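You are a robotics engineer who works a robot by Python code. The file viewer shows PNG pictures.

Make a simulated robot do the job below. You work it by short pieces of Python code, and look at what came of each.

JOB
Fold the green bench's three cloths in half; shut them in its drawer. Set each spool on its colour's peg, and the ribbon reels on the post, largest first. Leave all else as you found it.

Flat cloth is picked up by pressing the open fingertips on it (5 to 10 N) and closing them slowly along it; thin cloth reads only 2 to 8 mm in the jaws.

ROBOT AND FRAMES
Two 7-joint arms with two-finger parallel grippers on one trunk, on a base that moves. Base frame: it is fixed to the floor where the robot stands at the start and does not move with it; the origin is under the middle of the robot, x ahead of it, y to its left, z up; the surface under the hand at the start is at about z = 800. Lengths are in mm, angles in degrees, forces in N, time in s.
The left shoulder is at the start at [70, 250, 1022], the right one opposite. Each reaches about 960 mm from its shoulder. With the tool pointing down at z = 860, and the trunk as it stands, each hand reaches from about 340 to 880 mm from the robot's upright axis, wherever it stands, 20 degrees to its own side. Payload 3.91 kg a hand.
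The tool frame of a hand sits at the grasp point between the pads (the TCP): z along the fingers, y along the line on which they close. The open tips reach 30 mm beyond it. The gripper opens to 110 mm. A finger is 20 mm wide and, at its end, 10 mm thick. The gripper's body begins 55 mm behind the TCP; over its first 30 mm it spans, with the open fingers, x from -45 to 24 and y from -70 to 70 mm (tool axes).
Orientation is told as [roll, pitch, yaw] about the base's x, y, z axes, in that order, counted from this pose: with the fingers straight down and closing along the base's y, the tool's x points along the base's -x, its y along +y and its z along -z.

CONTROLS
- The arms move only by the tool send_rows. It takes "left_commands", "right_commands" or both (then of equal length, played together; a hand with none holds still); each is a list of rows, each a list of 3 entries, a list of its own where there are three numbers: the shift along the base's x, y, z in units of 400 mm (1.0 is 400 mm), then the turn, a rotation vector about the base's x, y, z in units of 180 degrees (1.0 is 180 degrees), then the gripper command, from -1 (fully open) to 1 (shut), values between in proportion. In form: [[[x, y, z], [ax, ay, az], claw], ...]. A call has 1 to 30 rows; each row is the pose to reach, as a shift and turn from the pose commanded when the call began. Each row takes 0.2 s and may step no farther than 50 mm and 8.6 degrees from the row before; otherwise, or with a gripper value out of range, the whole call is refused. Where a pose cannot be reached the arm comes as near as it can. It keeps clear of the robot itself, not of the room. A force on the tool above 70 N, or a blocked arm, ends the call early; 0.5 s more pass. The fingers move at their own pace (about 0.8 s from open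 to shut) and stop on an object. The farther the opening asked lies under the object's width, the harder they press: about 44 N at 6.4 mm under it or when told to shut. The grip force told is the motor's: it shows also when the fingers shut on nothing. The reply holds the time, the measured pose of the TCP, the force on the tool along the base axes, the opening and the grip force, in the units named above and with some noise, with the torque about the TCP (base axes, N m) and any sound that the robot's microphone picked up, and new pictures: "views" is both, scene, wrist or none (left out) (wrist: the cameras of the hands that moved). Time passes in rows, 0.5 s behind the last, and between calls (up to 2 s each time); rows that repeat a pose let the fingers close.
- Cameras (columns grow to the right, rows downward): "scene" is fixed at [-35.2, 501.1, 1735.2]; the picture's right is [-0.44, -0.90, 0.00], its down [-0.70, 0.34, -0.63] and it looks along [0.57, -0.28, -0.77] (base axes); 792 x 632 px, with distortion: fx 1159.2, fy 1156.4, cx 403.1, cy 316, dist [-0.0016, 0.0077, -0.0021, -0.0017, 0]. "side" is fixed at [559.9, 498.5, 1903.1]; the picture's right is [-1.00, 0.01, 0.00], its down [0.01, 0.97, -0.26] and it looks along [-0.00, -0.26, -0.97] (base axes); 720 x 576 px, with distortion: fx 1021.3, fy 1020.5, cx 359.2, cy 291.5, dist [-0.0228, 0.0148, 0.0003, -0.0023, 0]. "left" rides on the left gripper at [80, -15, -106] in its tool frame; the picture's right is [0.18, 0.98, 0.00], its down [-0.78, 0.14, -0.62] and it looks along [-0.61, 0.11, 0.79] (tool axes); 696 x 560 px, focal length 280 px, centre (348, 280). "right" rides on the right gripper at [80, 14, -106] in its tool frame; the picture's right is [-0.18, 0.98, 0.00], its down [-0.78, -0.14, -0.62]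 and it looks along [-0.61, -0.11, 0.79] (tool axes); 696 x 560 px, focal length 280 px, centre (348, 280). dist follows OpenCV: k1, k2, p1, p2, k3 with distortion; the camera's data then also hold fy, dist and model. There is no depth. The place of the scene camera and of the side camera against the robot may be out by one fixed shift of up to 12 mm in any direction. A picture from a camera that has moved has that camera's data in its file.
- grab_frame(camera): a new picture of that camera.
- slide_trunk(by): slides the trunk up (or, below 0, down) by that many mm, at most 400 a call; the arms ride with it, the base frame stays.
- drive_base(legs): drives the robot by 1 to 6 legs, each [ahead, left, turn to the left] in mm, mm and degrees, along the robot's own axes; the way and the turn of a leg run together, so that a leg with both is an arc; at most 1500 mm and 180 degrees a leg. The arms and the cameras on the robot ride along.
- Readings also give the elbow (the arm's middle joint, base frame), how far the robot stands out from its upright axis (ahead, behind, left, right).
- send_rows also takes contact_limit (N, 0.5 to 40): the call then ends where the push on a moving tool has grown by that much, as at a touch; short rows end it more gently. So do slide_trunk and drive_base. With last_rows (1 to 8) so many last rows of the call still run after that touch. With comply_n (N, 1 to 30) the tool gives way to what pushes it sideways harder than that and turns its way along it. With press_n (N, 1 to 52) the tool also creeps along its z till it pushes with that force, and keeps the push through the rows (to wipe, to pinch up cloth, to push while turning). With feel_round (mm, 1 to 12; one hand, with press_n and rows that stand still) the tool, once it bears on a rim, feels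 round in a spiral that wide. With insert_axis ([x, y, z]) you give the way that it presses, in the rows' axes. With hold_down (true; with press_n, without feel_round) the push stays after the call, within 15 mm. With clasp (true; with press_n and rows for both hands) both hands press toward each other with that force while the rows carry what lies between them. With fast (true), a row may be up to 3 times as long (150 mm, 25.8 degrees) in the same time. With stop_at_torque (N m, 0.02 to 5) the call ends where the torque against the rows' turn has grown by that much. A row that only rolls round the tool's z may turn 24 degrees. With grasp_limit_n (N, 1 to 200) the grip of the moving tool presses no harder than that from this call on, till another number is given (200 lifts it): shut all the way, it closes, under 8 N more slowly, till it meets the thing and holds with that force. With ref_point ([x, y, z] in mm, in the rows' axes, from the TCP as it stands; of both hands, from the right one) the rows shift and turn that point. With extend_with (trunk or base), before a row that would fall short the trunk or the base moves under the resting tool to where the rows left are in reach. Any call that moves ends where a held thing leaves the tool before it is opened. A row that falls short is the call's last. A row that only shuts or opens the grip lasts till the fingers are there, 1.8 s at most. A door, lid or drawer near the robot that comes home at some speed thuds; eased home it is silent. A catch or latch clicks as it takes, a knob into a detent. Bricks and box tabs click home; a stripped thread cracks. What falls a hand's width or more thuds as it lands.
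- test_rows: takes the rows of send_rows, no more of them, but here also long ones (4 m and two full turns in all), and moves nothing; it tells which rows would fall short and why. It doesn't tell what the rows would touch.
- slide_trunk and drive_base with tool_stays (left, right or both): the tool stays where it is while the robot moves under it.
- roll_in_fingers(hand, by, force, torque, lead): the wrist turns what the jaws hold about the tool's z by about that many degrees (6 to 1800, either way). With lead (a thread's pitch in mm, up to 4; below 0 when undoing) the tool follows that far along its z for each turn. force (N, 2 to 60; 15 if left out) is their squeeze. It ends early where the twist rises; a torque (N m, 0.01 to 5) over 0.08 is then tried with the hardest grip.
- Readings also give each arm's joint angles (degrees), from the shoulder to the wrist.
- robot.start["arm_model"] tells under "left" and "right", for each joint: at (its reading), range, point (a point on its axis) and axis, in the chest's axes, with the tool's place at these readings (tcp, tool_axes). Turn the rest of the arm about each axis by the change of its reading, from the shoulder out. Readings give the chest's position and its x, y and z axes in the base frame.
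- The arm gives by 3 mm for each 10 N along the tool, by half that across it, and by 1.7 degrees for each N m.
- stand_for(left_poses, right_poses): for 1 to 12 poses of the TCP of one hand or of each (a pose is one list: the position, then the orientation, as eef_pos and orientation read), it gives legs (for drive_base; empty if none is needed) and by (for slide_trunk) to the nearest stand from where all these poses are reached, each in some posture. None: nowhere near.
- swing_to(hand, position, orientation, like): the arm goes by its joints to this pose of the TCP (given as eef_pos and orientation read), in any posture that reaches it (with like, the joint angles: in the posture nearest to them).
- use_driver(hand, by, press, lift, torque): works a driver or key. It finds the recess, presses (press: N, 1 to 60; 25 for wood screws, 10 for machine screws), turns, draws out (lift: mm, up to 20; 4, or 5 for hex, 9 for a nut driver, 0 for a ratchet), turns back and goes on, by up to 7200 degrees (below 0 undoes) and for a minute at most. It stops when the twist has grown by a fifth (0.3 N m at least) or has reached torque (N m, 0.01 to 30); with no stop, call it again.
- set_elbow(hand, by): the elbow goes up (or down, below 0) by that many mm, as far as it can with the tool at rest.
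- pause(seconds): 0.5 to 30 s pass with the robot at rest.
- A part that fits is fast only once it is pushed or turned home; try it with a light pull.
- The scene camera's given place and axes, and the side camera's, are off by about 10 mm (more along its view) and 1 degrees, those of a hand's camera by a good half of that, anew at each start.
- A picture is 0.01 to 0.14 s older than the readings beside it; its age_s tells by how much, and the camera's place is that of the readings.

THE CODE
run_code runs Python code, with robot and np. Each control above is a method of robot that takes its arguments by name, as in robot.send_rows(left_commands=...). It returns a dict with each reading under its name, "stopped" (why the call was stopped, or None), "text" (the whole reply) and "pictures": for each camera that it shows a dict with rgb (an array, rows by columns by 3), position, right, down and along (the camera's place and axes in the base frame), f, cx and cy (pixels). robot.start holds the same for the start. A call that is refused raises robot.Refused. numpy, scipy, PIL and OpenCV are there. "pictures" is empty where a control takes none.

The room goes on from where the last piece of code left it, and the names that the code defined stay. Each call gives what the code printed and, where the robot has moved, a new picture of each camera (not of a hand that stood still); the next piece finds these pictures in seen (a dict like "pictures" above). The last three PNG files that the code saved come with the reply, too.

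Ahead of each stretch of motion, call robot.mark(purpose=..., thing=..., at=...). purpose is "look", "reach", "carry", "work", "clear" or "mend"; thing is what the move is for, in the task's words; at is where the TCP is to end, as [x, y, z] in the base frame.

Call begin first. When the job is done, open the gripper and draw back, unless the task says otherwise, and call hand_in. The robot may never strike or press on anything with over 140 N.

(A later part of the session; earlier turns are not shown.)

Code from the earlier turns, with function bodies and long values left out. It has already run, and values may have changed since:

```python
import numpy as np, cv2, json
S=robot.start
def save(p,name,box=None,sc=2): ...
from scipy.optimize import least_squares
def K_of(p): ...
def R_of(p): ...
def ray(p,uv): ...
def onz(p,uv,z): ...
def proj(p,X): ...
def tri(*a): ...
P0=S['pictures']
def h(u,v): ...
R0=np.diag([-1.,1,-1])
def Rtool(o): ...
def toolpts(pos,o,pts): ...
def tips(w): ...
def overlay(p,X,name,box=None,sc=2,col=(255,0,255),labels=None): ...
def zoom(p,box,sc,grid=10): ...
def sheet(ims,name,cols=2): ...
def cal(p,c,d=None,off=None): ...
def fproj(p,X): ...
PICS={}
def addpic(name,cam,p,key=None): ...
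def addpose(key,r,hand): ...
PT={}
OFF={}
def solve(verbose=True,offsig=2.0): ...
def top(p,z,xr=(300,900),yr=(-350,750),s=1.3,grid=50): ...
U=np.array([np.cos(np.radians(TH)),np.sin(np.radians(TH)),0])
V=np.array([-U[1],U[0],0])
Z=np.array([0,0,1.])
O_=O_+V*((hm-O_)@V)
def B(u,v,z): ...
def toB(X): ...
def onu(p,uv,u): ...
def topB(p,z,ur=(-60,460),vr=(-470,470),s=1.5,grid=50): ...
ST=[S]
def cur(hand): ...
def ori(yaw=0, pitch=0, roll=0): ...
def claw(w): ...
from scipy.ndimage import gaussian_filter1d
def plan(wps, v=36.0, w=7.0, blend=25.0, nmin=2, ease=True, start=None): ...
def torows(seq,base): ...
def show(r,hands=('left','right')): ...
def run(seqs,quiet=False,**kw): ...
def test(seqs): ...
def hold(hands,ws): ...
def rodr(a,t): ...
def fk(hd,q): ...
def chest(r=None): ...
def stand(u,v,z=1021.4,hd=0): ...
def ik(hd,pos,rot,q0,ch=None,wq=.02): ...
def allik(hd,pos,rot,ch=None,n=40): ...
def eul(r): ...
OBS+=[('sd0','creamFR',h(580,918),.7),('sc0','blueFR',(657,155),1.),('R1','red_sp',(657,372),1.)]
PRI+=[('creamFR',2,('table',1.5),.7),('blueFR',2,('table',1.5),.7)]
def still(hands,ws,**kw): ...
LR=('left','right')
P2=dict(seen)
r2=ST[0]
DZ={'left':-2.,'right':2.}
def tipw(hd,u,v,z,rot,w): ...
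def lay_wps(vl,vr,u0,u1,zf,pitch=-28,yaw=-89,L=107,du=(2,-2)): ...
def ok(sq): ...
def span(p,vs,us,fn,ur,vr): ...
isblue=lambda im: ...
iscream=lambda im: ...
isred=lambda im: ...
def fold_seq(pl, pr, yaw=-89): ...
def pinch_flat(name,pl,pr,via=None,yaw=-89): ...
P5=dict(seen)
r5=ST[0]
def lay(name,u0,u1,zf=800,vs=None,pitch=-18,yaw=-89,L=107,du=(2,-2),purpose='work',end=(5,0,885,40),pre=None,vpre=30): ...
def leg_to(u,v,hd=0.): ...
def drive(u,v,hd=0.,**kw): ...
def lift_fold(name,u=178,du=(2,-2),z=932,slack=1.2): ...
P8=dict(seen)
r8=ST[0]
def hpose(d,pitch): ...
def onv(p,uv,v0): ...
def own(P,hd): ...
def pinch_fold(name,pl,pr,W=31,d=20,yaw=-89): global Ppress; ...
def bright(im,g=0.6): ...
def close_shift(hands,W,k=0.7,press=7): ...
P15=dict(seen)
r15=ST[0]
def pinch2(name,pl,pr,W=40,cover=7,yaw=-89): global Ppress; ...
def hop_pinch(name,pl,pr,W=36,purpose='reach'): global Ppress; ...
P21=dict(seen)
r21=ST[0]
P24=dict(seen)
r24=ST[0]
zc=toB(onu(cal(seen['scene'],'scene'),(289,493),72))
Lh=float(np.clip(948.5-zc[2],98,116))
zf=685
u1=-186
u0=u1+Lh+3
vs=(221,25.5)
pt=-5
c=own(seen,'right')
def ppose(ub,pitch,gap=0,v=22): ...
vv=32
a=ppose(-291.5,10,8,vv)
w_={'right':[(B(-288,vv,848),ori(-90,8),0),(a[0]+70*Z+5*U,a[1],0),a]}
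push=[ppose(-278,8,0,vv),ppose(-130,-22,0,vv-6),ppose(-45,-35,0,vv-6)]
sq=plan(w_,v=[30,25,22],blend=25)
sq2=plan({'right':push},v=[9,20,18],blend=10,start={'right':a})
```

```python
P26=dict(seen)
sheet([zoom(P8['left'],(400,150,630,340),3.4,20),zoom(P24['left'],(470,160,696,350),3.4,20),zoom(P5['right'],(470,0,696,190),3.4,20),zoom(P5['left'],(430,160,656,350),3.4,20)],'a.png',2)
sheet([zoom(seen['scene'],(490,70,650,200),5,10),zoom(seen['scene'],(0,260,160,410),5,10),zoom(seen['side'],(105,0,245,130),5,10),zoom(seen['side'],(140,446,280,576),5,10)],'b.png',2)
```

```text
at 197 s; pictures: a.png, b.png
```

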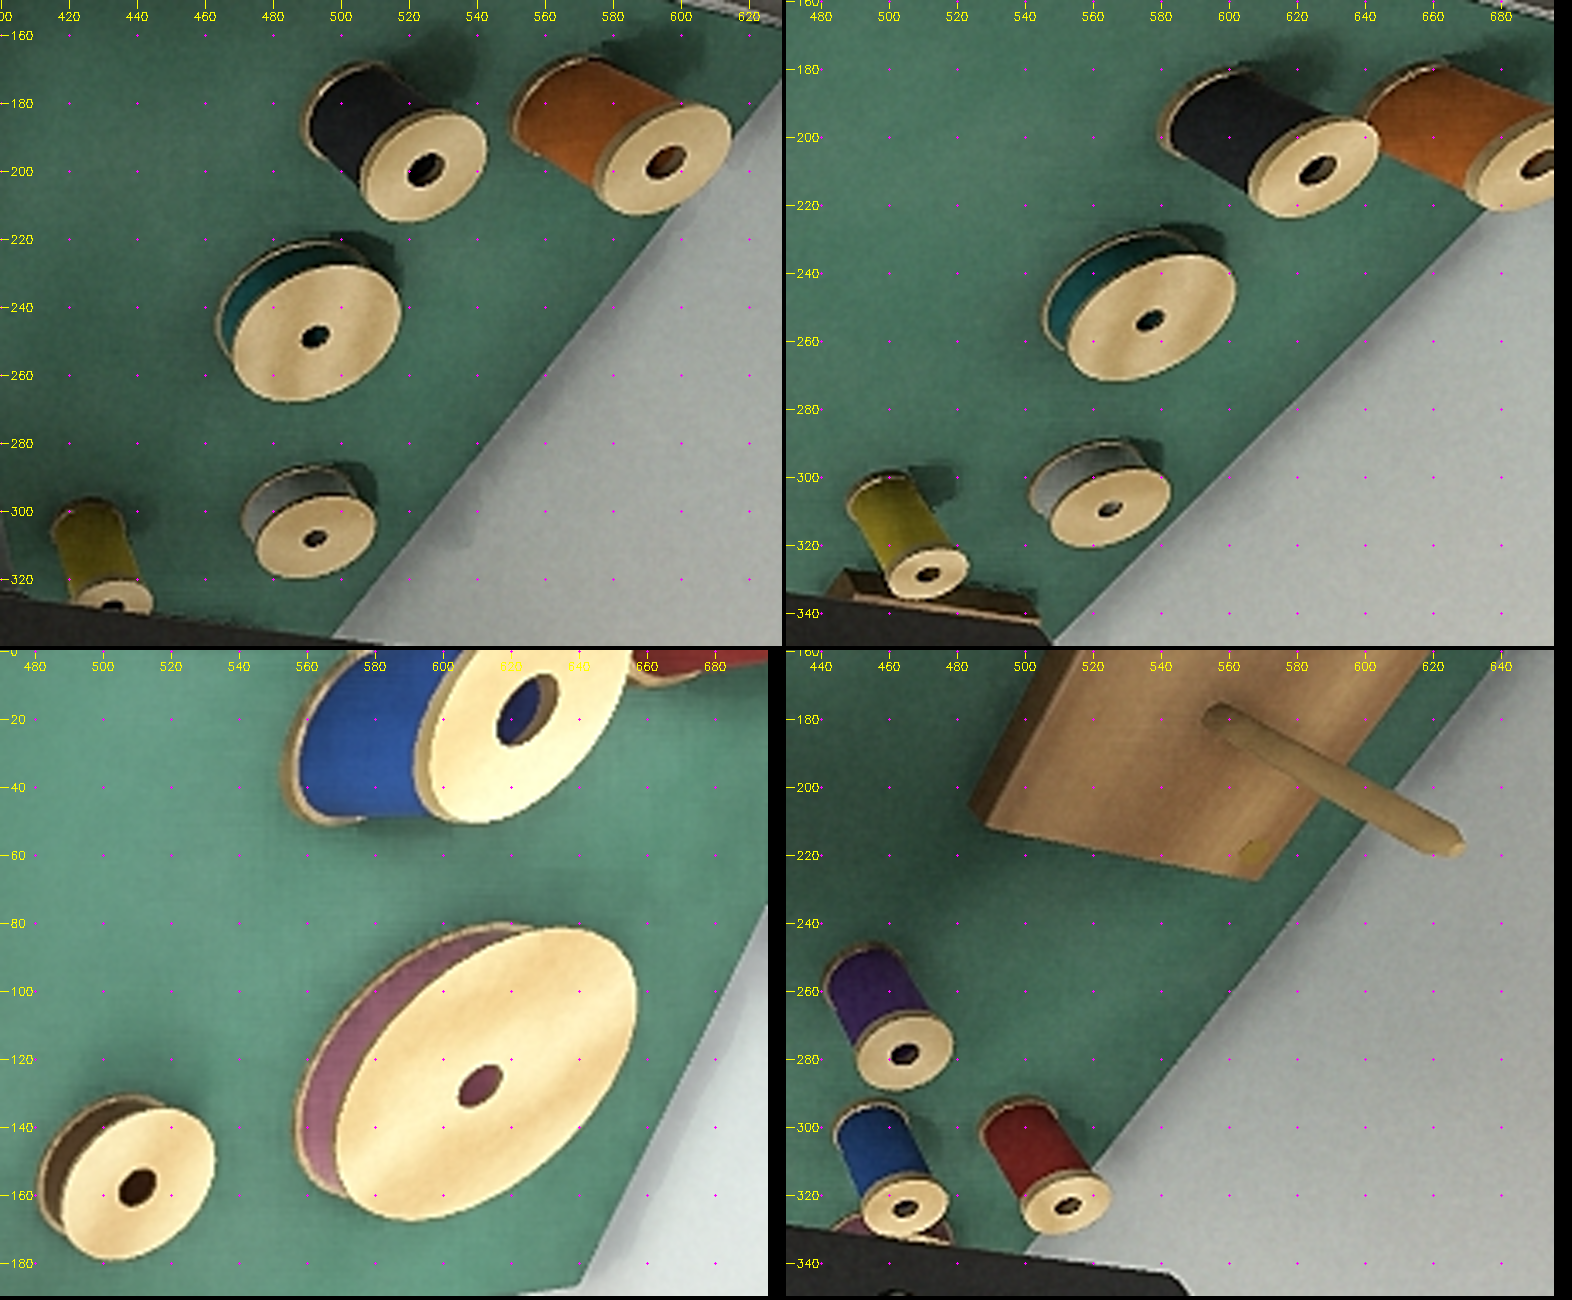

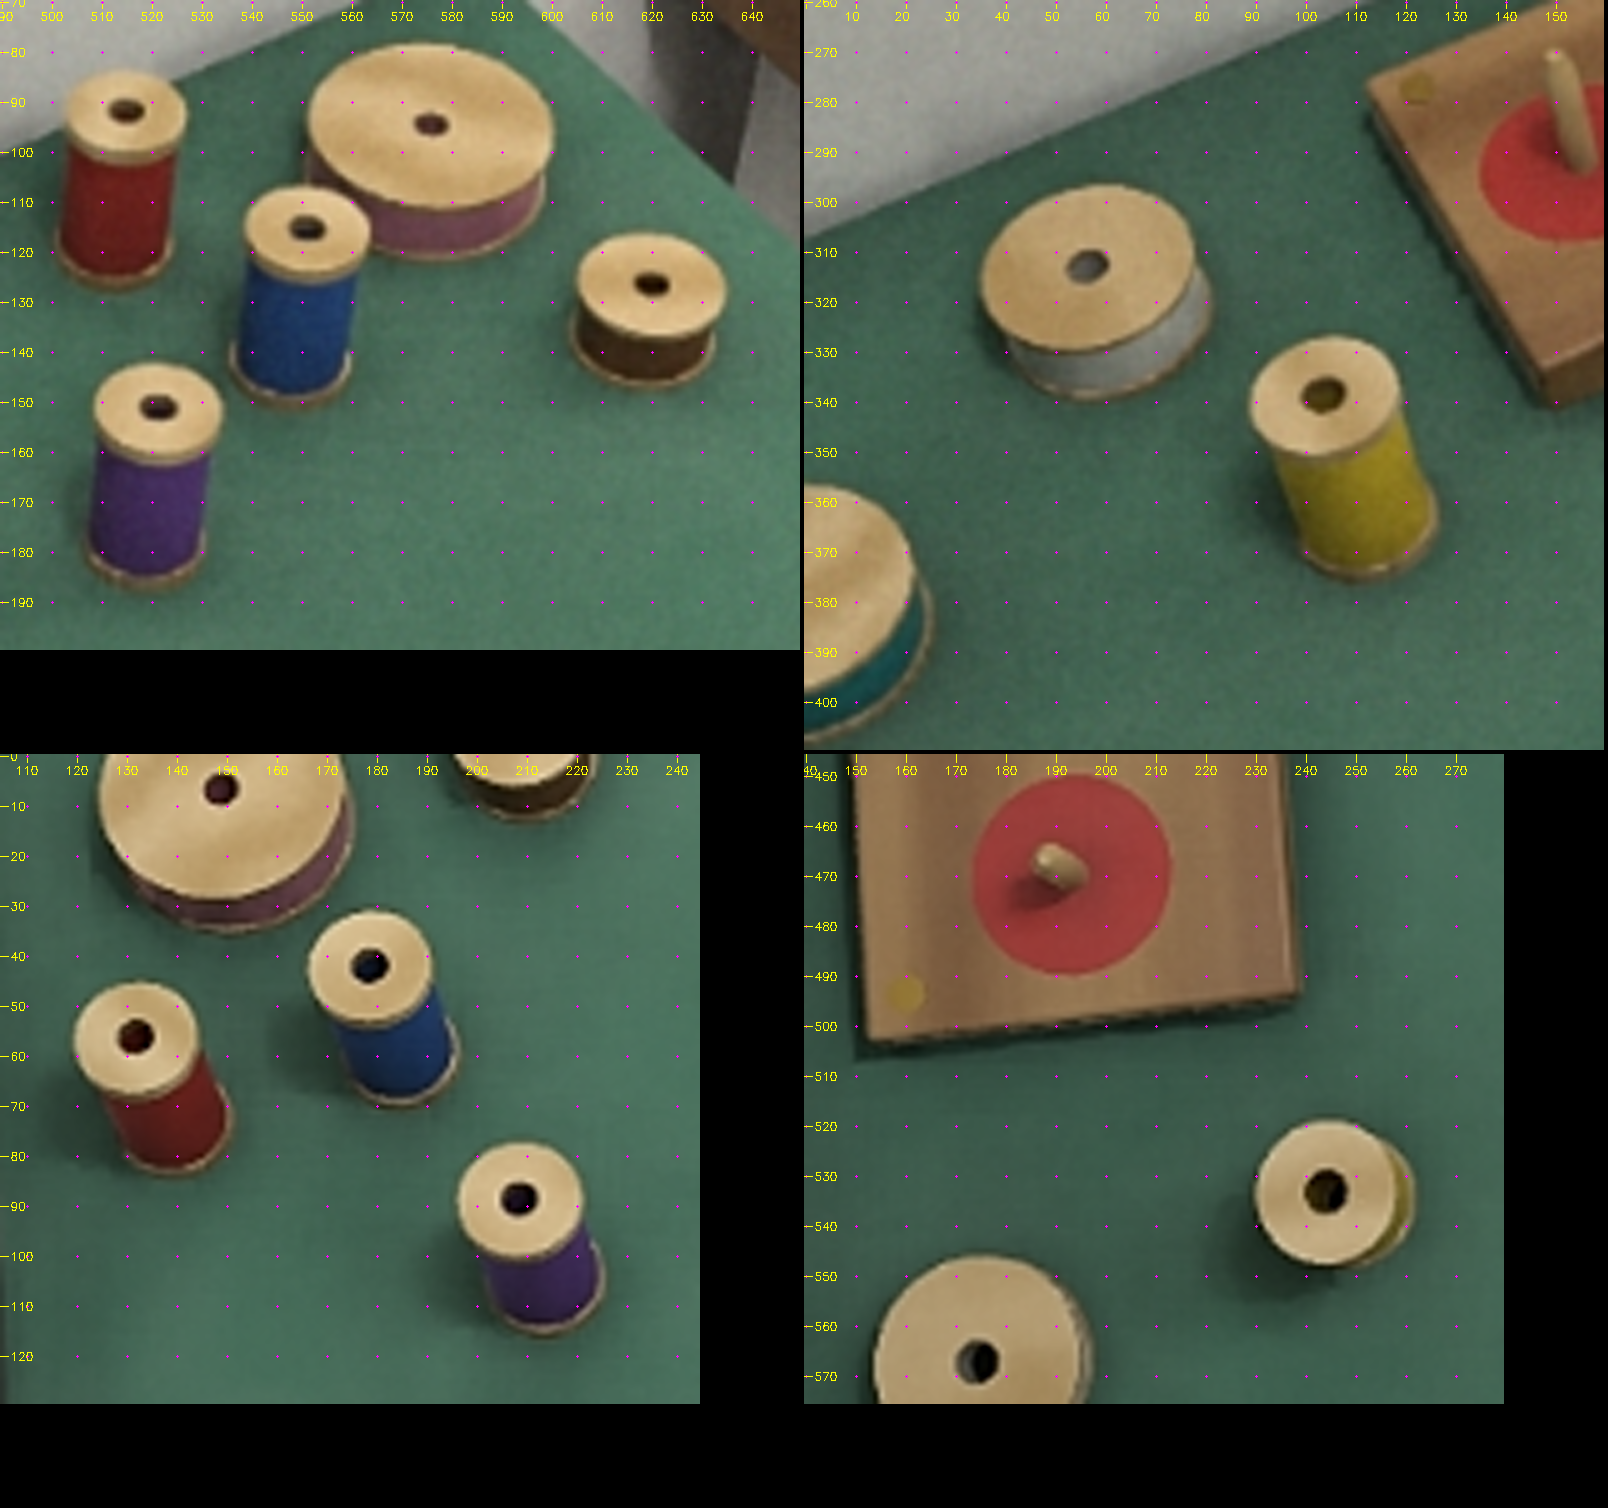

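```python
def rect(p,u,v,z,R=30,s=8):
    return topB(p,z,(u-R,u+R),(v-R,v+R),s,0)
def circfit(P):
    def f(x): return np.hypot(P[:,0]-x[0],P[:,1]-x[1])-x[2]
    x0=np.r_[P.mean(0),np.hypot(*(P-P.mean(0)).T).mean()]
    s=least_squares(f,x0,loss='cauchy',f_scale=.25);return s.x,np.mean(np.abs(f(s.x))<.6)
def radial(p,u,v,z,r0,dr=4,sign=None,angs=None):
    # edge points of a circle on plane z, by the strongest colour step along rays
    im=np.asarray(p['rgb']).astype(np.float32);pts=[]
    rs=np.arange(r0-dr,r0+dr,.1)
    for a in (np.radians(np.arange(0,360,5)) if angs is None else np.radians(angs)):
        X=O_+(u+rs*np.cos(a))[:,None]*U+(v+rs*np.sin(a))[:,None]*V+z*Z
        uv=fproj(p,X).astype(np.float32)
        if uv.min()<1 or uv[:,0].max()>im.shape[1]-2 or uv[:,1].max()>im.shape[0]-2: continue
        c=cv2.remap(im,uv[None,:,0],uv[None,:,1],cv2.INTER_CUBIC)[0]
        g=gaussian_filter1d(c,4,axis=0,order=1)
        gg=np.linalg.norm(g,axis=1) if sign is None else sign*g.sum(1)
        i=np.argmax(gg[3:-3])+3; pts.append((u+rs[i]*np.cos(a),v+rs[i]*np.sin(a)))
    return np.array(pts)
def circle(p,u,v,z,r0,dr=4,sign=None,angs=None):
    for d in (dr,min(dr,2.5),min(dr,1.8)):
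        P=radial(p,u,v,z,r0,d,sign,angs)
        if len(P)<12: return None,0
        x,q=circfit(P);u,v,r0=x
    return x,q*len(P)/(72 if angs is None else len(angs))
PEGV={'red':160.3,'yellow':111,'blue':61.5,'black':12,'orange':-37.5,'purple':-87.1}
for nm,P,rr_ in (('2',P2,r2),('5',P5,r5),('8',P8,r8),('24',P24,r24),('21',P21,r21),('15',P15,r15)):
    for hd in LR:
        k=hd[0].upper()+nm; addpose(k,rr_,hd); addpic(k,hd,P[hd],k); OFF[k]=np.array([0,0,-DZ[hd]])
addpic('sc1','scene',P26['scene']);addpic('sd1','side',P26['side'])
def C_(n): c,p,k=PICS[n]; return cal(p,c,off=OFF[k] if k else None)
for n,cols in (('sc1',PEGV),('sd1',PEGV),('L2',['red','yellow','blue','black']),('R2',['purple']),('L5',['purple']),('R8',['red','yellow','blue','black']),('L1',['yellow','blue','black']),('L15',['yellow','blue','black']),('R24',['blue','black'])):
    for col in cols:
        x,q=circle(C_(n),361.5,PEGV[col],817,20.5,5)
        print(n,col,x,round(q,2))
        if q>.6 and abs(x[2]-20.5)<1.2: OBS.append((n,'d_'+col,tuple(fproj(C_(n),B(x[0],x[1],817))[0]),.4))
new={'sc1':{'red_sp':(515,91.8),'blue_sp':(551,115.3),'purp_sp':(521.3,151),'mauve':(576,94.5),'brown':(620,126.3),'grey':(56.3,312.8),'yel_sp':(103.5,338.5)},
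'sd1':{'red_sp':(131.8,56),'blue_sp':(178.7,41.8),'purp_sp':(208.5,88.4),'mauve':(148.8,6.6),'grey':(174.3,567),'yel_sp':(244,533)},
'L8':{'blk_sp':(525,199.5),'org_sp':(595.5,197.3),'teal':(492.4,248.5),'grey':(492.4,308)},
'L24':{'blk_sp':(626,209.6),'teal':(576.8,253.8),'grey':(565,309.4),'yel_sp':(511.4,328.6)},
'R5':{'blue_sp':(624.8,17.3),'mauve':(610.8,128),'brown':(510,157.6)},
'L5':{'purp_sp':(464.7,278.4),'blue_sp':(464.7,324),'red_sp':(512.4,323.2),'post_top':(626.5,217.5)},
'R8':{'yel_sp':(551.5,72)},'R21':{'brown':(607.5,142.5)}}
for n,d in new.items():
    for k,uv in d.items(): OBS.append((n,k,uv,.4))
for k in ('blk_sp','org_sp','yel_sp','red_sp','blue_sp'): PRI.append((k,2,('purp_sp',0),.3))
for k in ('teal','grey','brown'): PRI.append((k,2,('mauve',0),.5))
for k in PEGV:
    if k!='red': PRI.append(('d_'+k,2,('d_red',0),.2))
PT['org_sp']=onz(C_('L8'),(595.5,197.3),845)
import time;t0=time.time();s=solve();print(time.time()-t0)
for k in PT: print(k,toB(PT[k]))
```

```text
sc1 red [362.4 161.2  20.7] 0.94
sc1 yellow [362.5 111.5  20.9] 0.99
sc1 blue [362.3  61.9  20.7] 0.97
sc1 black [362.2  12.3  20.7] 0.96
sc1 orange [362.2 -37.3  20.8] 0.89
sc1 purple [362.  -86.9  20.8] 0.93
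sd1 red [362.9 160.2  20.7] 1.0
sd1 yellow [362.6 110.6  20.9] 1.0
sd1 blue [362.4  61.   20.7] 1.0
sd1 black [362.2  11.5  20.7] 1.0
sd1 orange [361.9 -38.1  20.8] 0.99
sd1 purple [361.7 -87.6  20.7] 1.0
L2 red [363.8 160.   20.8] 0.97
L2 yellow [363.4 110.4  20.8] 0.97
L2 blue [362.9  61.   20.7] 0.96
L2 black [362.5  11.5  20.6] 0.93
R2 purple [361.8 -88.   21. ] 0.96
L5 purple [364.4 -90.2  20.9] 0.93
R8 red [362.6 162.2  20.9] 0.96
R8 yellow [362.3 112.6  21. ] 0.9
R8 blue [361.9  63.3  20.7] 0.9
R8 black [361.5  14.1  20.6] 0.93
L1 yellow [361.  110.8  20.8] 0.96
L1 blue [360.4  61.4  20.7] 0.96
L1 black [359.8  12.2  20.6] 0.96
L15 yellow [363.9 110.7  20.9] 0.99
L15 blue [363.1  61.1  20.8] 0.93
L15 black [362.5  11.7  20.7] 0.9
R24 blue [363.2  62.4  20.9] 0.93
R24 black [362.7  12.8  20.9] 0.93
cost 39.15147304312803 table 799.0838238258493
scene [17.85, 8.0, -7.67, -0.94, 0.23, 0.5]
side [-2.74, -14.18, 7.78, 0.22, -0.2, 0.41]
left [-2.76, 2.17, -4.17, 0.16, 0.17, 0.06]
right [-0.18, -2.94, 12.49, 0.04, 0.59, 0.02]
off {'L0': array([ 0.4, -2. ,  2. ]), 'L1': array([-1.5,  1. ,  2.8]), 'L15': array([-0.5, -0.1,  0.4]), 'L2': array([-0.4,  0.7,  1.7]), 'L21': array([ 0., -0.,  0.]), 'L24': array([ 0.6, -0.5,  0.9]), 'L5': array([-0.9,  0.9,  0.8]), 'L8': array([ 0.5, -0.4,  1. ]), 'R0': array([ 1. , -1.1, -1.9]), 'R1': array([ 0.9,  0.2, -1.1]), 'R15': array([-0.,  0.,  0.]), 'R2': array([ 0.4, -0.1,  0.3]), 'R21': array([-1.7,  1.2, -1.8]), 'R24': array([-0.5,  0.2, -1.2]), 'R5': array([ 0.6,  0.8, -2.8]), 'R8': array([ 1.2, -0.3, -0.9])} {'s1': array([ 22. , -45.8, -62.6]), 's2': array([ 22. , -25.1, -62.5])}
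  big L0 ('T', 'L0', (-9, 55, 30)) [ 0.5 -1.6]
  big sd0 ('T', 'R0', (0, 64, 29)) [ 1.4 -1. ]
9.266472816467285
blueFL [ 266.1 -171.5  800.8]
blueNL [  16.1 -163.7  800.8]
blueNR [  12.4 -410.6  800.6]
blue_sp [ 344.3 -323.5  843.6]
boardFL [409.6 189.3 813.7]
boardFR [ 408.  -199.3  812.4]
boardNR [ 319.1 -196.8  814.4]
creamNL [ 16.2 415.2 800.6]
creamNR [ 12.  166.2 800.5]
mauve [ 380.3 -389.3  818. ]
post_bot [ 363.7 -156.1  816.1]
post_top [ 362.4 -156.5  897.6]
purp_sp [ 314.4 -261.1  843.5]
purple_top [363.7 -88.7 849. ]
redFL [268.2 118.  800.7]
redFR [ 262.9 -130.1  800.7]
redNL [ 16.6 125.4 800.3]
redNR [  11.8 -122.8  800. ]
red_sp [ 398.9 -311.8  843.5]
red_top [364.2 160.3 848.7]
yellowpeg_top [364.6 110.7 847.8]
blueFR [ 261.7 -419.4  800.6]
creamFR [264.5 159.3 800.8]
org_sp [387.8 413.7 843.5]
blk_sp [330.2 400.4 843.5]
brown [ 308.6 -399.4  818. ]
d_black [364.6  10.7 815.7]
d_blue [364.8  60.7 815.7]
d_orange [364.6 -39.2 815.7]
d_purple [364.4 -89.1 815.7]
d_red [365.2 160.7 815.7]
d_yellow [365.  110.7 815.8]
grey [390.6 257.5 817.9]
teal [346.1 337.7 817.9]
yel_sp [314.1 232.7 843.5]
at 197 s; pictures: none, as the robot has not moved
```

```python
for k,r0,ns in (('purp_sp',14,['sc1','sd1','L5']),('blue_sp',14,['sc1','sd1']),('red_sp',14,['sc1','sd1']),('yel_sp',14,['sc1','sd1','R8']),('blk_sp',14,['L8','L24']),('org_sp',14,['L8']),('mauve',29,['sc1','R5']),('teal',25,['L8','L24']),('grey',21,['sc1','L8']),('brown',17,['sc1','R5','R21'])):
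    b=toB(PT[k])
    for n in ns:
        x,q=circle(C_(n),b[0],b[1],b[2],r0,3,sign=-1);xh,qh=circle(C_(n),b[0],b[1],b[2],4.3,2,sign=1)
        print(k,n,x,round(q,2),'hole',xh,round(qh,2))
sheet([zoom(P2['right'],(550,0,696,140),5,10),zoom(P8['right'],(530,120,660,270),5,10),zoom(P5['left'],(540,50,670,240),4,10)],'a.png',3)
ch=stand(-345,0)
for hd,pts_ in (('left',[(388,414,850,-12),(364,-156,835,-12),(364,-156,940,-12),(314,233,850,-12),(364,-39,920,-12)]),('right',[(399,-312,850,-12),(380,-389,833,-12),(365,161,865,-12),(365,161,930,-12),(314,-261,850,-12)])):
    for u,v,z,p in pts_:
        q,e,pts=ik(hd,B(u,v,z),ori(0,p),np.array([90,30,-90,90,90,-90,50.]) if hd=='left' else np.array([90,30,-90,90,-90,90,-110.]),ch);print(hd,(u,v,z,p),q,round(e,1),'elb',toB(pts[3]),'wr',toB(pts[5]))
```

```text
purp_sp sc1 [ 314.5 -261.    14.1] 1.0 hole [ 314.7 -261.1    4.2] 1.0
purp_sp sd1 [ 314.5 -261.2   14.1] 1.0 hole [ 314.7 -261.2    4.2] 1.0
purp_sp L5 [ 314.2 -260.7   14. ] 1.0 hole [ 314.2 -260.8    4.2] 1.0
blue_sp sc1 [ 344.6 -323.7   14.1] 0.99 hole [ 344.8 -323.7    4.2] 1.0
blue_sp sd1 [ 344.5 -323.7   14. ] 0.97 hole [ 344.5 -323.8    4.3] 1.0
red_sp sc1 [ 399.2 -312.    13.9] 0.83 hole [ 399.3 -311.9    4.1] 1.0
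red_sp sd1 [ 399.  -311.7   14. ] 0.99 hole [ 398.9 -311.9    4.2] 1.0
yel_sp sc1 [314.  232.7  14.1] 0.97 hole [314.1 232.8   4.3] 1.0
yel_sp sd1 [314.2 232.7  14.1] 0.97 hole [314.2 232.6   4.3] 1.0
yel_sp R8 [313.7 232.8  14.2] 0.97 hole [313.7 232.8   4.4] 1.0
blk_sp L8 [330.1 400.2  14. ] 0.97 hole [330.1 400.2   4.3] 1.0
blk_sp L24 [330.3 400.2  14.1] 0.97 hole [330.4 400.3   4.3] 1.0
org_sp L8 [387.7 413.7  14. ] 0.96 hole [387.8 413.6   4.3] 1.0
mauve sc1 [ 380.4 -389.3   29. ] 0.99 hole [ 380.4 -389.3    4. ] 1.0
mauve R5 [ 380.4 -389.3   29.1] 1.0 hole [ 380.3 -389.3    4.3] 1.0
teal L8 [346.  337.7  25. ] 1.0 hole [346.1 337.6   4.1] 1.0
teal L24 [346.1 337.6  25. ] 0.99 hole [346.1 337.5   4.2] 1.0
grey sc1 [390.6 257.5  21. ] 1.0 hole [390.6 257.6   4.3] 1.0
grey L8 [390.4 257.6  21. ] 1.0 hole [390.3 257.6   4.2] 1.0
brown sc1 [ 308.8 -399.2   17.2] 0.97 hole [ 308.7 -399.1    4. ] 1.0
brown R5 [ 308.3 -399.5   17.1] 0.99 hole [ 308.4 -399.5    4.2] 1.0
brown R21 [ 308.2 -399.3   17.3] 0.97 hole [ 308.2 -399.2    4.3] 1.0
left (388, 414, 850, -12) [ 90.5  49.  -89.1  71.5  85.4 -80.4  22.8] 0.0 elb [  -0.8  537.2 1026.3] wr [ 348.5  414.  1035.9]
left (364, -156, 835, -12) [ 90.9 -12.2 -92.6  45.3  82.6 -82.2  58.2] 0.0 elb [ 108.3  144.9 1028.5] wr [ 324.5 -155.9 1020.9]
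left (364, -156, 940, -12) [ 99.2 -13.4 -89.   41.9  87.2 -89.1  55.3] 0.0 elb [ 100.8  136.7 1085.3] wr [ 324.5 -155.9 1125.9]
left (314, 233, 850, -12) [ 90.9  43.3 -89.6  94.3  81.6 -83.5  51.5] 0.0 elb [  26.4  508.2 1028.7] wr [ 274.5  233.1 1035.9]
left (364, -39, 920, -12) [ 97.1   5.5 -88.9  64.3  85.6 -88.5  58.8] 0.0 elb [ 118.2  267.2 1073.7] wr [ 324.5  -38.9 1105.9]
right (399, -312, 850, -12) [  91.2   40.6  -90.2   73.5  -95.8   81.  -146.6] 0.0 elb [  38.2 -496.4 1029.1] wr [ 359.4 -312.  1035.9]
right (380, -389, 833, -12) [  89.7   48.6  -90.2   75.4  -95.6   79.  -152.6] 0.0 elb [   1.2 -537.9 1020.6] wr [ 340.4 -389.  1018.9]
right (365, 161, 865, -12) [  93.4  -13.9  -92.    42.6  -95.6   84.1 -123.1] 0.0 elb [ 104.3 -136.2 1044.9] wr [ 325.4  161.  1050.9]
right (365, 161, 930, -12) [  98.5  -14.8  -89.7   39.9  -93.    88.4 -125.2] 0.0 elb [  98.6 -129.6 1079.5] wr [ 325.4  161.  1115.9]
right (314, -261, 850, -12) [  91.5   45.9  -90.3   94.3  -97.8   82.9 -131. ] 0.0 elb [  14.2 -524.6 1029.7] wr [ 274.4 -261.  1035.9]
at 197 s; pictures: none, as the robot has not moved
```

```python
DZ={'left':-1.2,'right':2.0}
ZT=799.1;ZB=815.7;ZP=848.6;ZPOST=897.6;HS=44.4;HR=18.9
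RG=ori(0,-10);ZA=RG.apply([0,0,-1.])
ITEM={'yellow':('yel_sp',14),'purple':('purp_sp',14),'blue':('blue_sp',14),'red':('red_sp',14),'black':('blk_sp',14),'orange':('org_sp',14),'mauve':('mauve',29),'teal':('teal',25),'grey':('grey',21),'brown':('brown',17)}
def isreel(n): return ITEM[n][1]>15
def tname(n): return n+(' ribbon reel' if isreel(n) else ' spool')
def grasp_tcp(hd,n,uv=None):
    b=toB(PT[ITEM[n][0]]) if uv is None else uv
    zg,tz=(ZT+11.5,22) if isreel(n) else (ZT+32,16)
    return B(b[0],b[1],zg+DZ[hd])-tz*ZA
def hover_pick(hd,n):
    return (grasp_tcp(hd,n)+(62 if isreel(n) else 52)*Z-9*U,RG,2*ITEM[n][1]+14)
x,y,t=ST[0]['robot x, y, heading'];rb=toB([x,y,0]);dd=B(-345,0,0)-B(rb[0],rb[1],0)
hl=hover_pick('left','yellow');hr=hover_pick('right','purple')
pr=cur('right')[0]
w_={'right':[(pr-22*U+12*Z,None,0),(B(-85,0,850),ori(-70,-22),20),(hr[0]-dd-12*U+8*Z,RG,42)],
    'left':[(cur('left')[0]+8*Z+8*V,None,None),(B(-130,265,895),ori(-60,-3),32),(hl[0]-dd-12*U+8*Z,RG,42)]}
sq=plan(w_,v=[18,36,38],blend=30)
if ok(sq):
    robot.mark(purpose='clear',thing='drawer handle',at=w_['right'][-1][0].tolist());r=run(sq)
    robot.mark(purpose='reach',thing='yellow spool',at=grasp_tcp('left','yellow').tolist());r=drive(-345,0)
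```

```text
every row is in reach
right B [  36.6 -146.7  910.2] ori [1.0, -10.2, 4.7] F [0.0, 0.0, -0.2] T [0.0, -0.01, -0.01] w 41.6 g 0.0
left B [ 36.4 346.8 905.4] ori [0.2, -9.8, 5.1] F [-0.1, 0.0, -0.1] T [0.02, -0.02, 0.02] w 41.9 g 0.0
leg [ 254.3 -114.4   -0.2]
left B [292.2 229.3 904.7] ori [0.2, -9.8, 4.8] F [0.1, -0.2, -0.2] T [0.05, 0.0, 0.02] w 41.9 g 0.1
right B [ 290.5 -264.   908.7] ori [0.9, -10.2, 4.3] F [0.0, -0.4, -0.1] T [0.05, 0.0, 0.0] w 41.6 g 0.0
robot B [-345.2   -0.4    0. ] -0.24897686164084387 [670.0, 290.0, 600.0, 610.0]
at 203 s; pictures: scene, right, left, side
```

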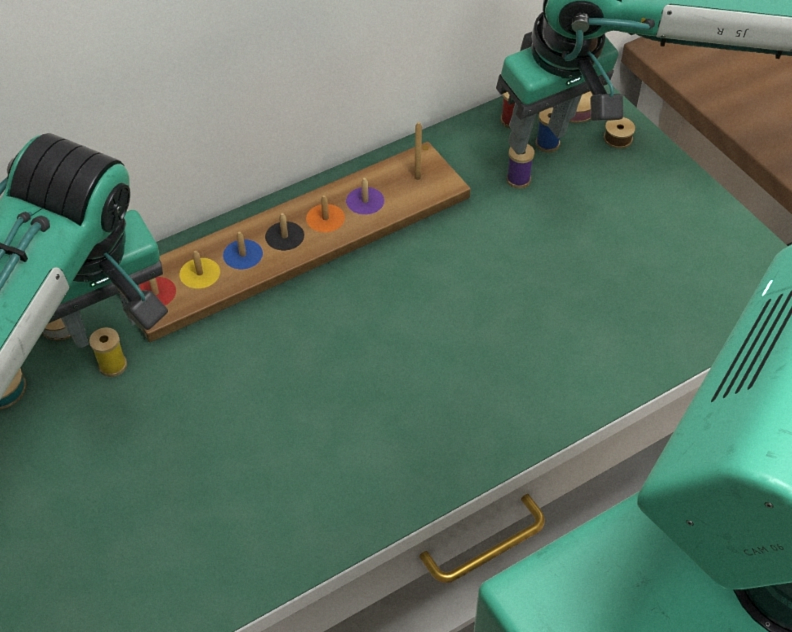

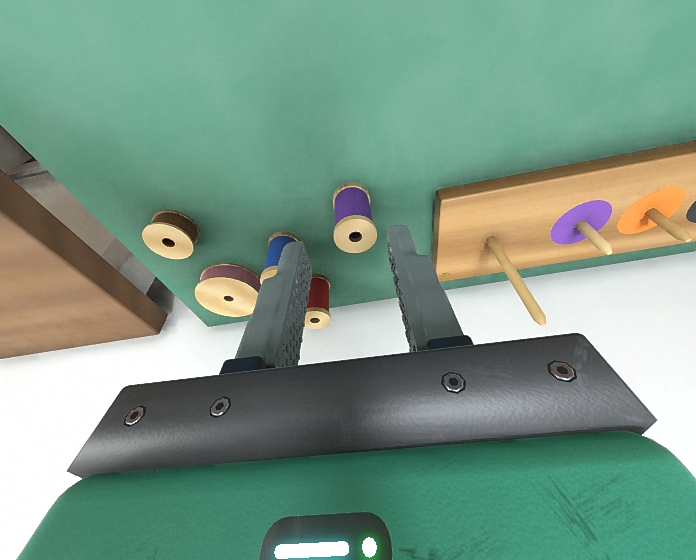

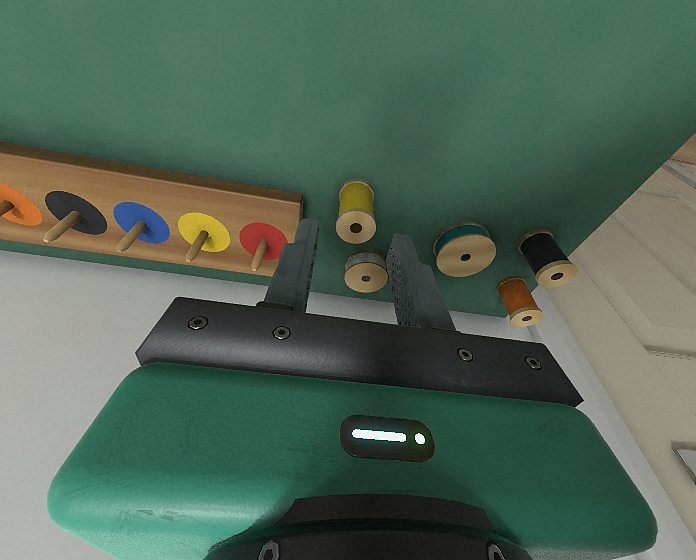

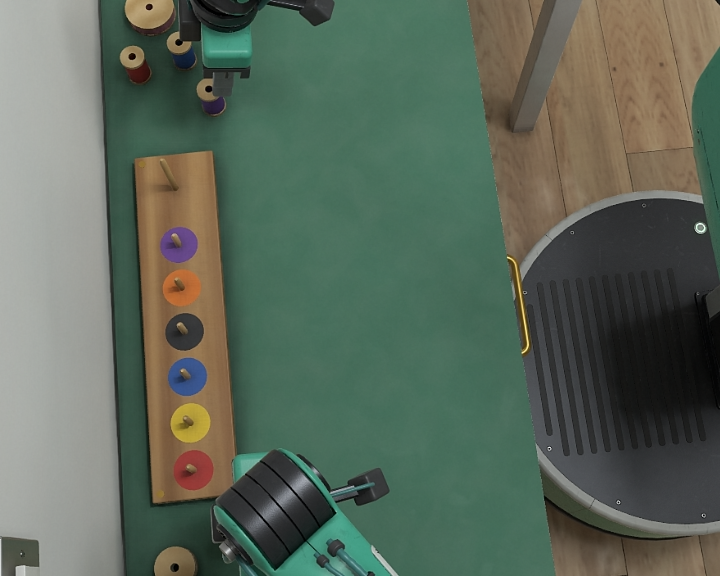

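```python
P27=dict(seen); r27=ST[0]
def own(P,hd): return cal(P[hd],hd,off=np.array([0,0,-DZ[hd]]))
def find_top(c,n,guess=None,z=None):
    b=toB(PT[ITEM[n][0]]) if guess is None else guess
    z=(ZT+(HR if isreel(n) else HS)) if z is None else z
    best=None
    for du,dv in ((0,0),(2.5,0),(-2.5,0),(0,2.5),(0,-2.5)):
        xh,qh=circle(c,b[0]+du,b[1]+dv,z,4.25,2,sign=1)
        if xh is not None and abs(xh[2]-4.25)<.6 and (best is None or qh>best[1]+.02): best=(xh,qh)
    if best is None: return None,0,None
    x,q=circle(c,best[0][0],best[0][1],z,ITEM[n][1],1.5,sign=-1)
    return x,q,best[0]
for hd,ns,pegs in (('left',['yellow','teal','grey','black','orange'],['yellow','blue','black']),('right',['purple','brown','mauve'],['purple','orange'])):
    c=own(seen,hd);k=hd[0].upper()+'27';addpose(k,r27,hd);addpic(k,hd,seen[hd],k);OFF[k]=np.array([0,0,-DZ[hd]])
    for n in ns:
        x,q,xh=find_top(c,n);print(hd,n,x,round(q,2),xh,toB(PT[ITEM[n][0]]))
        if q>.6: OBS.append((k,ITEM[n][0],tuple(fproj(c,B(x[0],x[1],ZT+(HR if isreel(n) else HS)))[0]),.3))
    for col in pegs:
        b=toB(PT['d_'+col]);x,q=circle(c,b[0],b[1],ZB,21,4);print(hd,'disc',col,x,round(q,2),b)
        if q>.6: OBS.append((k,'d_'+col,tuple(fproj(c,B(x[0],x[1],ZB))[0]),.3))
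s=solve()
for k in ('d_red','d_purple','purp_sp','yel_sp','mauve','post_top','post_bot','red_top'): print(k,toB(PT[k]))
```

```text
left yellow [312.7 232.9  13.9] 1.0 [312.7 233.    4.3] [314.1 232.7 843.5]
left teal [344.6 337.3  24.9] 0.97 [344.6 337.3   4.3] [346.1 337.7 817.9]
left grey [388.4 257.4  20.8] 0.99 [388.5 257.3   4.2] [390.6 257.5 817.9]
left black [329.1 400.5  13.9] 0.68 [329.  400.6   4.3] [330.2 400.4 843.5]
left orange [386.6 414.   14. ] 0.74 [386.4 414.1   4.3] [387.8 413.7 843.5]
left disc yellow [362.8 112.1  20.8] 0.99 [365.  110.7 815.8]
left disc blue [362.3  63.   20.6] 0.96 [364.8  60.7 815.7]
left disc black [362.   13.9  20.6] 0.97 [364.6  10.7 815.7]
right purple [ 316.2 -260.3   14.2] 0.96 [ 316.2 -260.3    4.3] [ 314.4 -261.1  843.5]
right brown [ 311.  -399.7   17.1] 1.0 [ 311.  -399.7    4.3] [ 308.6 -399.4  818. ]
right mauve [ 382.9 -389.6   29.2] 0.86 [ 382.9 -389.6    4.1] [ 380.3 -389.3  818. ]
right disc purple [365.5 -86.6  21.1] 0.96 [364.4 -89.1 815.7]
right disc orange [365.7 -36.1  21.2] 0.9 [364.6 -39.2 815.7]
cost 46.91994021299554 table 799.2889256572279
scene [17.29, 8.99, -6.94, -0.9, 0.27, 0.45]
side [-1.55, -12.17, 8.78, 0.32, -0.24, 0.39]
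left [-2.54, 2.13, -4.4, 0.16, 0.04, -0.08]
right [-0.05, -3.08, 12.37, -0.0, 0.51, 0.1]
off {'L0': array([ 0.3, -2. ,  1.2]), 'L1': array([-1.1,  0.7,  2.8]), 'L15': array([-0. , -0.3,  0.8]), 'L2': array([-0.1,  0.5,  1.8]), 'L21': array([-0., -0., -0.]), 'L24': array([ 0.3, -0.6,  1.9]), 'L27': array([ 0. , -0.1,  2.5]), 'L5': array([-0.7,  0.9,  1.3]), 'L8': array([ 0. , -0.4,  1.9]), 'R0': array([ 0.8, -0.9, -1.9]), 'R1': array([ 1. ,  0.2, -1. ]), 'R15': array([ 0.,  0., -0.]), 'R2': array([0.1, 0.3, 0. ]), 'R21': array([-1.4,  1.8, -1.7]), 'R24': array([-0.4,  0.6, -1.6]), 'R27': array([-0.5, -0.9, -3.6]), 'R5': array([ 1.1,  1.1, -3.4]), 'R8': array([ 1.1, -0.3, -1.6])} {'s1': array([ 22.1, -45.9, -62.6]), 's2': array([ 22.2, -25.1, -62.6])}
  big sc0 post_top [ 0.2 -1.6]
  big L0 ('T', 'L0', (-9, -55, 30)) [ 1.  -1.4]
  big L0 ('T', 'L0', (-9, 55, 30)) [ 0.8 -1.3]
  big sd0 ('T', 'R0', (0, 64, 29)) [ 1.4 -0.9]
d_red [364.5 160.6 815.7]
d_purple [363.9 -89.  815.7]
purp_sp [ 314.1 -261.   843.8]
yel_sp [313.5 232.6 843.7]
mauve [ 380.3 -389.3  818. ]
post_top [ 362.  -156.2  897.9]
post_bot [ 363.  -155.8  817. ]
red_top [363.5 160.3 848.8]
at 203 s; pictures: none, as the robot has not moved
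```

```python
DZ={'left':-2.2,'right':3.4};ZT=799.3;HR=18.8
HOLD={}
def snap(hd): return robot.grab_frame(camera=hd)
def tool_of(P,hd):
    # true-ish tool pose that belongs to a hand picture (from the camera's told pose)
    p=P[hd];Rc=R_of(p);U_,_,Vt=np.linalg.svd(Rc);Rc=U_@Vt;Rm,tm=MOUNT[hd];Rt=Rc@Rm.T
    return np.array(p['position'])-Rt@tm+np.array([0,0,-DZ[hd]]),Rt
MOUNT={}
for hd in LR:
    Rs=[];ts=[]
    for P,rr_ in ((P0,S),(P2,r2),(P5,r5),(P8,r8),(P24,r24),(P21,r21),(P15,r15),(P27,r27)):
        Rt=Rtool(rr_[hd+'_orientation']);Rs.append(Rt.T@R_of(P[hd]));ts.append(Rt.T@(P[hd]['position']-np.array(rr_[hd+'_eef_pos'])))
    print(hd,np.round(np.std(ts,0),2).tolist(),np.round(np.degrees(np.std(Rs,0).max()),3))
    U_,_,Vt=np.linalg.svd(np.mean(Rs,0));MOUNT[hd]=(U_@Vt,np.mean(ts,0))
def grip(d,P):
    # d: {hand:item}
    w_={}
    for hd,n in d.items():
        x,q,xh=find_top(own(P,hd),n);print(hd,n,x,round(q,2))
        assert x is not None and q>.45 and np.hypot(*(x[:2]-toB(PT[ITEM[n][0]])[:2]))<6
        g=grasp_tcp(hd,n,x);W=2*ITEM[n][1]+12
        w_[hd]=[(g+(30 if isreel(n) else 36)*Z-2*U,RG,W),(g,RG,W)]
    hd0=list(d)[0]
    robot.mark(purpose='reach',thing=tname(d[hd0]),at=w_[hd0][-1][0].tolist())
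    r=run(plan(w_,v=16,blend=10),quiet=True)
    assert not r['stopped']
    r=still(list(d),[0,0],grasp_limit_n=22,views='wrist');P=r['pictures']
    for hd,n in d.items():
        assert abs(r[hd+'_gripper_width']-2*ITEM[n][1])<5
        c=own(P,hd);tp,Rt=tool_of(P,hd);h_=HR if isreel(n) else HS
        g=toB(tp+Rt@np.array([0,0,22 if isreel(n) else 16.]))
        x,q,xh=find_top(c,n,g);print(' held',n,x,round(q,2),xh,'grasp pt',g)
        cen=B(x[0],x[1],ZT+h_) if q>.3 else B(xh[0],xh[1],ZT+h_)
        HOLD[hd]=dict(n=n,top=Rt.T@(cen-tp),ax=Rt.T@Z,h=h_);print(' top in tool',HOLD[hd]['top'])
    return P
Pg=grip({'left':'yellow','right':'purple'},P27)
```

```text
left [0.21, 0.75, 0.11] 0.063
right [0.72, 0.5, 0.15] 0.052
left yellow [313.2 232.7  14. ] 1.0
right purple [ 314.9 -260.3   14. ] 0.97
left B [310.  233.1 845.4] ori [0.0, -10.0, 5.3] F [0.1, 0.0, -0.1] T [0.01, 0.01, 0.02] w 26.7 g 20.1
right B [ 311.5 -259.5  850.9] ori [0.1, -10.0, 5.0] F [0.0, 0.0, -0.1] T [0.0, -0.01, -0.02] w 27.1 g 19.6
 held yellow [312.5 232.7  14.2] 0.82 [312.8 232.9   4.3] grasp pt [312.8 231.6 831.7]
 top in tool [-1.8  1.   4.1]
 held purple [ 315.  -259.5   14. ] 0.71 [ 315.  -259.6    4.3] grasp pt [ 313.3 -258.9  832.2]
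 top in tool [-3.7 -0.6  4.9]
at 206 s; pictures: scene, right, left, side
```

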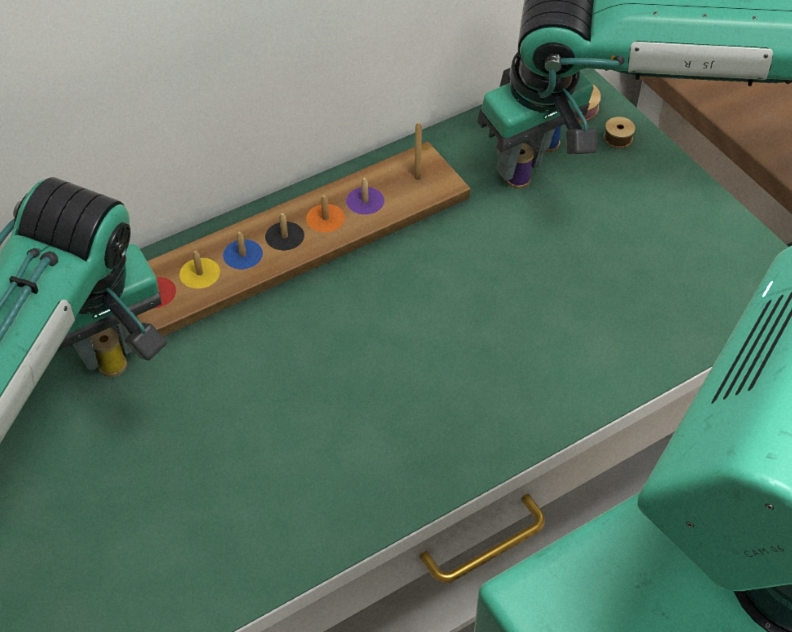

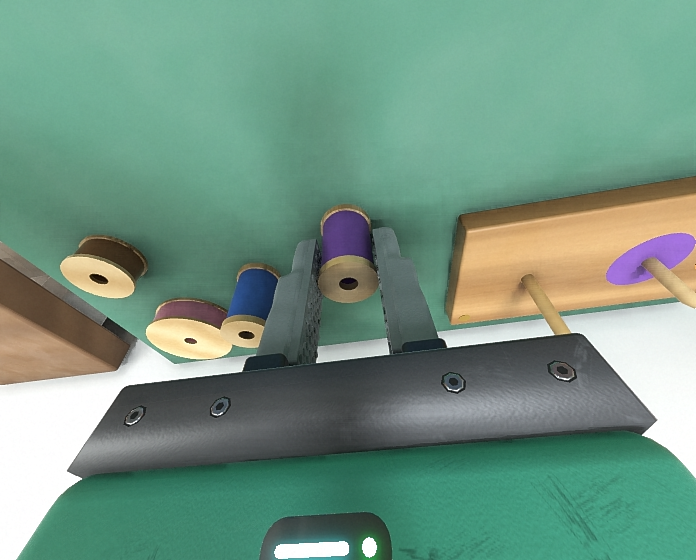

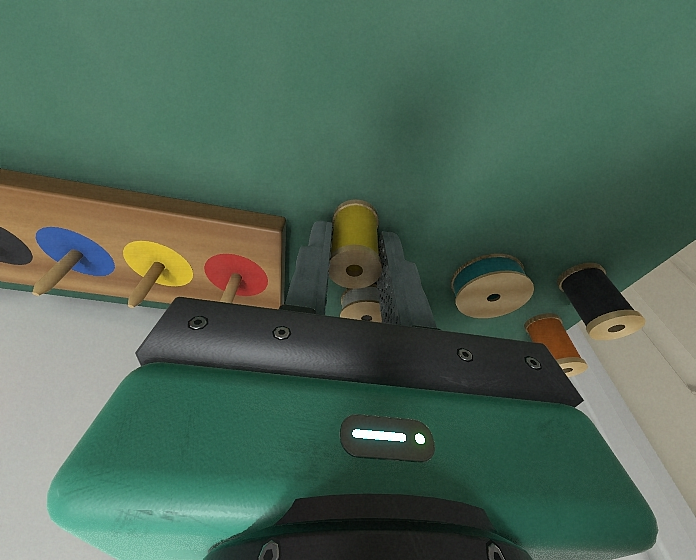

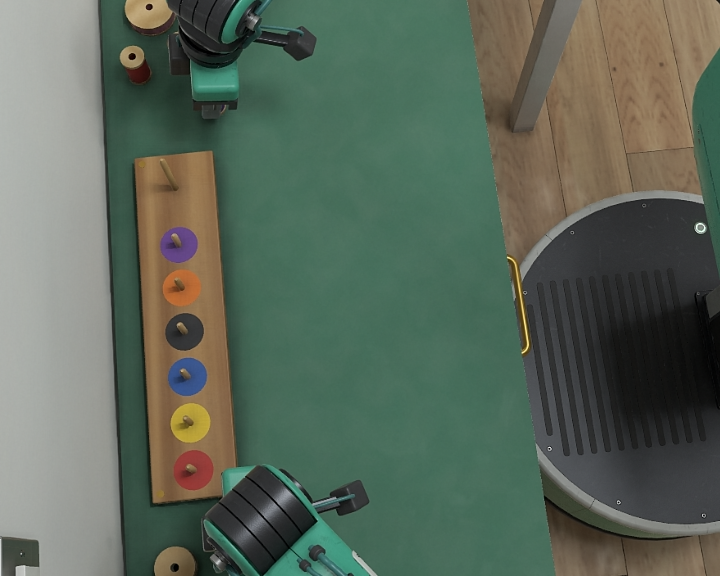

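```python
def target_of(n):
    if isreel(n): b=toB(PT['post_top']);return np.array([b[0],b[1]]),ZPOST
    b=toB(PT['d_'+n]);return np.array([b[0],b[1]]),ZP
def place_tcp(hd,zbot,uv=None):
    H=HOLD[hd];uv=target_of(H['n'])[0] if uv is None else uv
    Rt=RG.as_matrix()@R0
    return B(uv[0],uv[1],zbot+H['h']+DZ[hd])-Rt@H['top']
def carry_wps(hd,over=12):
    H=HOLD[hd];uv,zt=target_of(H['n']);end=place_tcp(hd,zt+over);b=toB(cur(hd)[0]);e=toB(end)
    lift=place_tcp(hd,ZP+20)[2]   # bottom clear of spools and pegs
    sg=np.sign(e[1]-b[1]);uf=min(b[0]-6,300)
    return [(B(b[0]-8,b[1],b[2]+52),RG,0),(B(uf,b[1]+sg*40,max(lift,e[2]-10)),RG,0),(B(308,e[1]-sg*30,e[2]+6),RG,0),(end,RG,0)]
def aim(hd,P,verbose=True):
    H=HOLD[hd];n=H['n'];c=own(P,hd);tp,Rt=tool_of(P,hd)
    top=tp+Rt@H['top'];tb=toB(top)
    x,q,xh=find_top(c,n,tb,z=tb[2])
    if verbose: print(hd,n,'top pred',tb,'seen',x,round(q,2),xh)
    if x is not None and q>.5: tb[:2]=x[:2]
    elif xh is not None: tb[:2]=xh[:2]
    ax=Rt@H['ax'];bot=B(*tb)-H['h']*ax;bb=toB(bot)
    offs=[]
    for col in PEGV:
        b=toB(PT['d_'+col])
        if col in PLACED or abs(b[1]-bb[1])>125: continue
        x,q=circle(c,b[0],b[1],ZB,21,4)
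        if x is not None and q>.45 and abs(x[2]-21)<.8:
            offs.append((col,x[:2]-b[:2],q,abs(b[1]-bb[1])))
            if verbose: print('   disc',col,x,round(q,2),'off',x[:2]-b[:2])
    if verbose: print('   bottom',bb,'lean deg',np.degrees([ax@U,ax@V]))
    return bb,offs
PLACED=set()
w_={hd:carry_wps(hd) for hd in LR}
sq=plan(w_,v=[20,30,34,22],blend=30)
if ok(sq):
    robot.mark(purpose='carry',thing='yellow spool',at=place_tcp('left',ZB).tolist())
    r=run(sq,views='wrist');Ph=r['pictures']
    A={hd:aim(hd,Ph) for hd in LR}
    sheet([zoom(Ph[hd],(250,130,450,320),4,0) for hd in LR],'a.png',2)
```

```text
every row is in reach
left B [362.  110.2 906.6] ori [0.1, -10.1, 4.8] F [0.1, 0.3, -0.3] T [-0.02, 0.01, 0.01] w 26.7 g 20.8
right B [359.7 -88.2 912.6] ori [0.0, -9.9, 5.5] F [-0.1, 0.2, -0.2] T [-0.03, -0.02, -0.02] w 27.1 g 19.9
left yellow top pred [364.7 109.7 905.2] seen [363.7 110.   13.8] 0.71 [365.  109.9   4.3]
   disc red [364.9 161.   20.9] 0.96 off [0.4 0.4]
   disc yellow [364.8 110.9  21. ] 0.85 off [0.5 0.3]
   disc blue [364.6  61.   20.9] 0.94 off [0.4 0.3]
   disc black [364.4  11.2  20.8] 1.0 off [0.4 0.3]
   bottom [363.8 110.1 860.8] lean deg [-0.1 -0.1]
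right purple top pred [363.  -88.  905.1] seen [361.5 -88.3  13.5] 0.68 [363.  -88.1   4.3]
   disc black [364.4  12.3  20.9] 0.96 off [0.4 1.4]
   disc orange [364.4 -37.6  21. ] 0.96 off [0.5 1.4]
   disc purple [364.4 -87.5  20.9] 0.86 off [0.5 1.5]
   bottom [361.4 -88.3 860.7] lean deg [0.1 0. ]
at 209 s; pictures: scene, right, left, side, a.png
```

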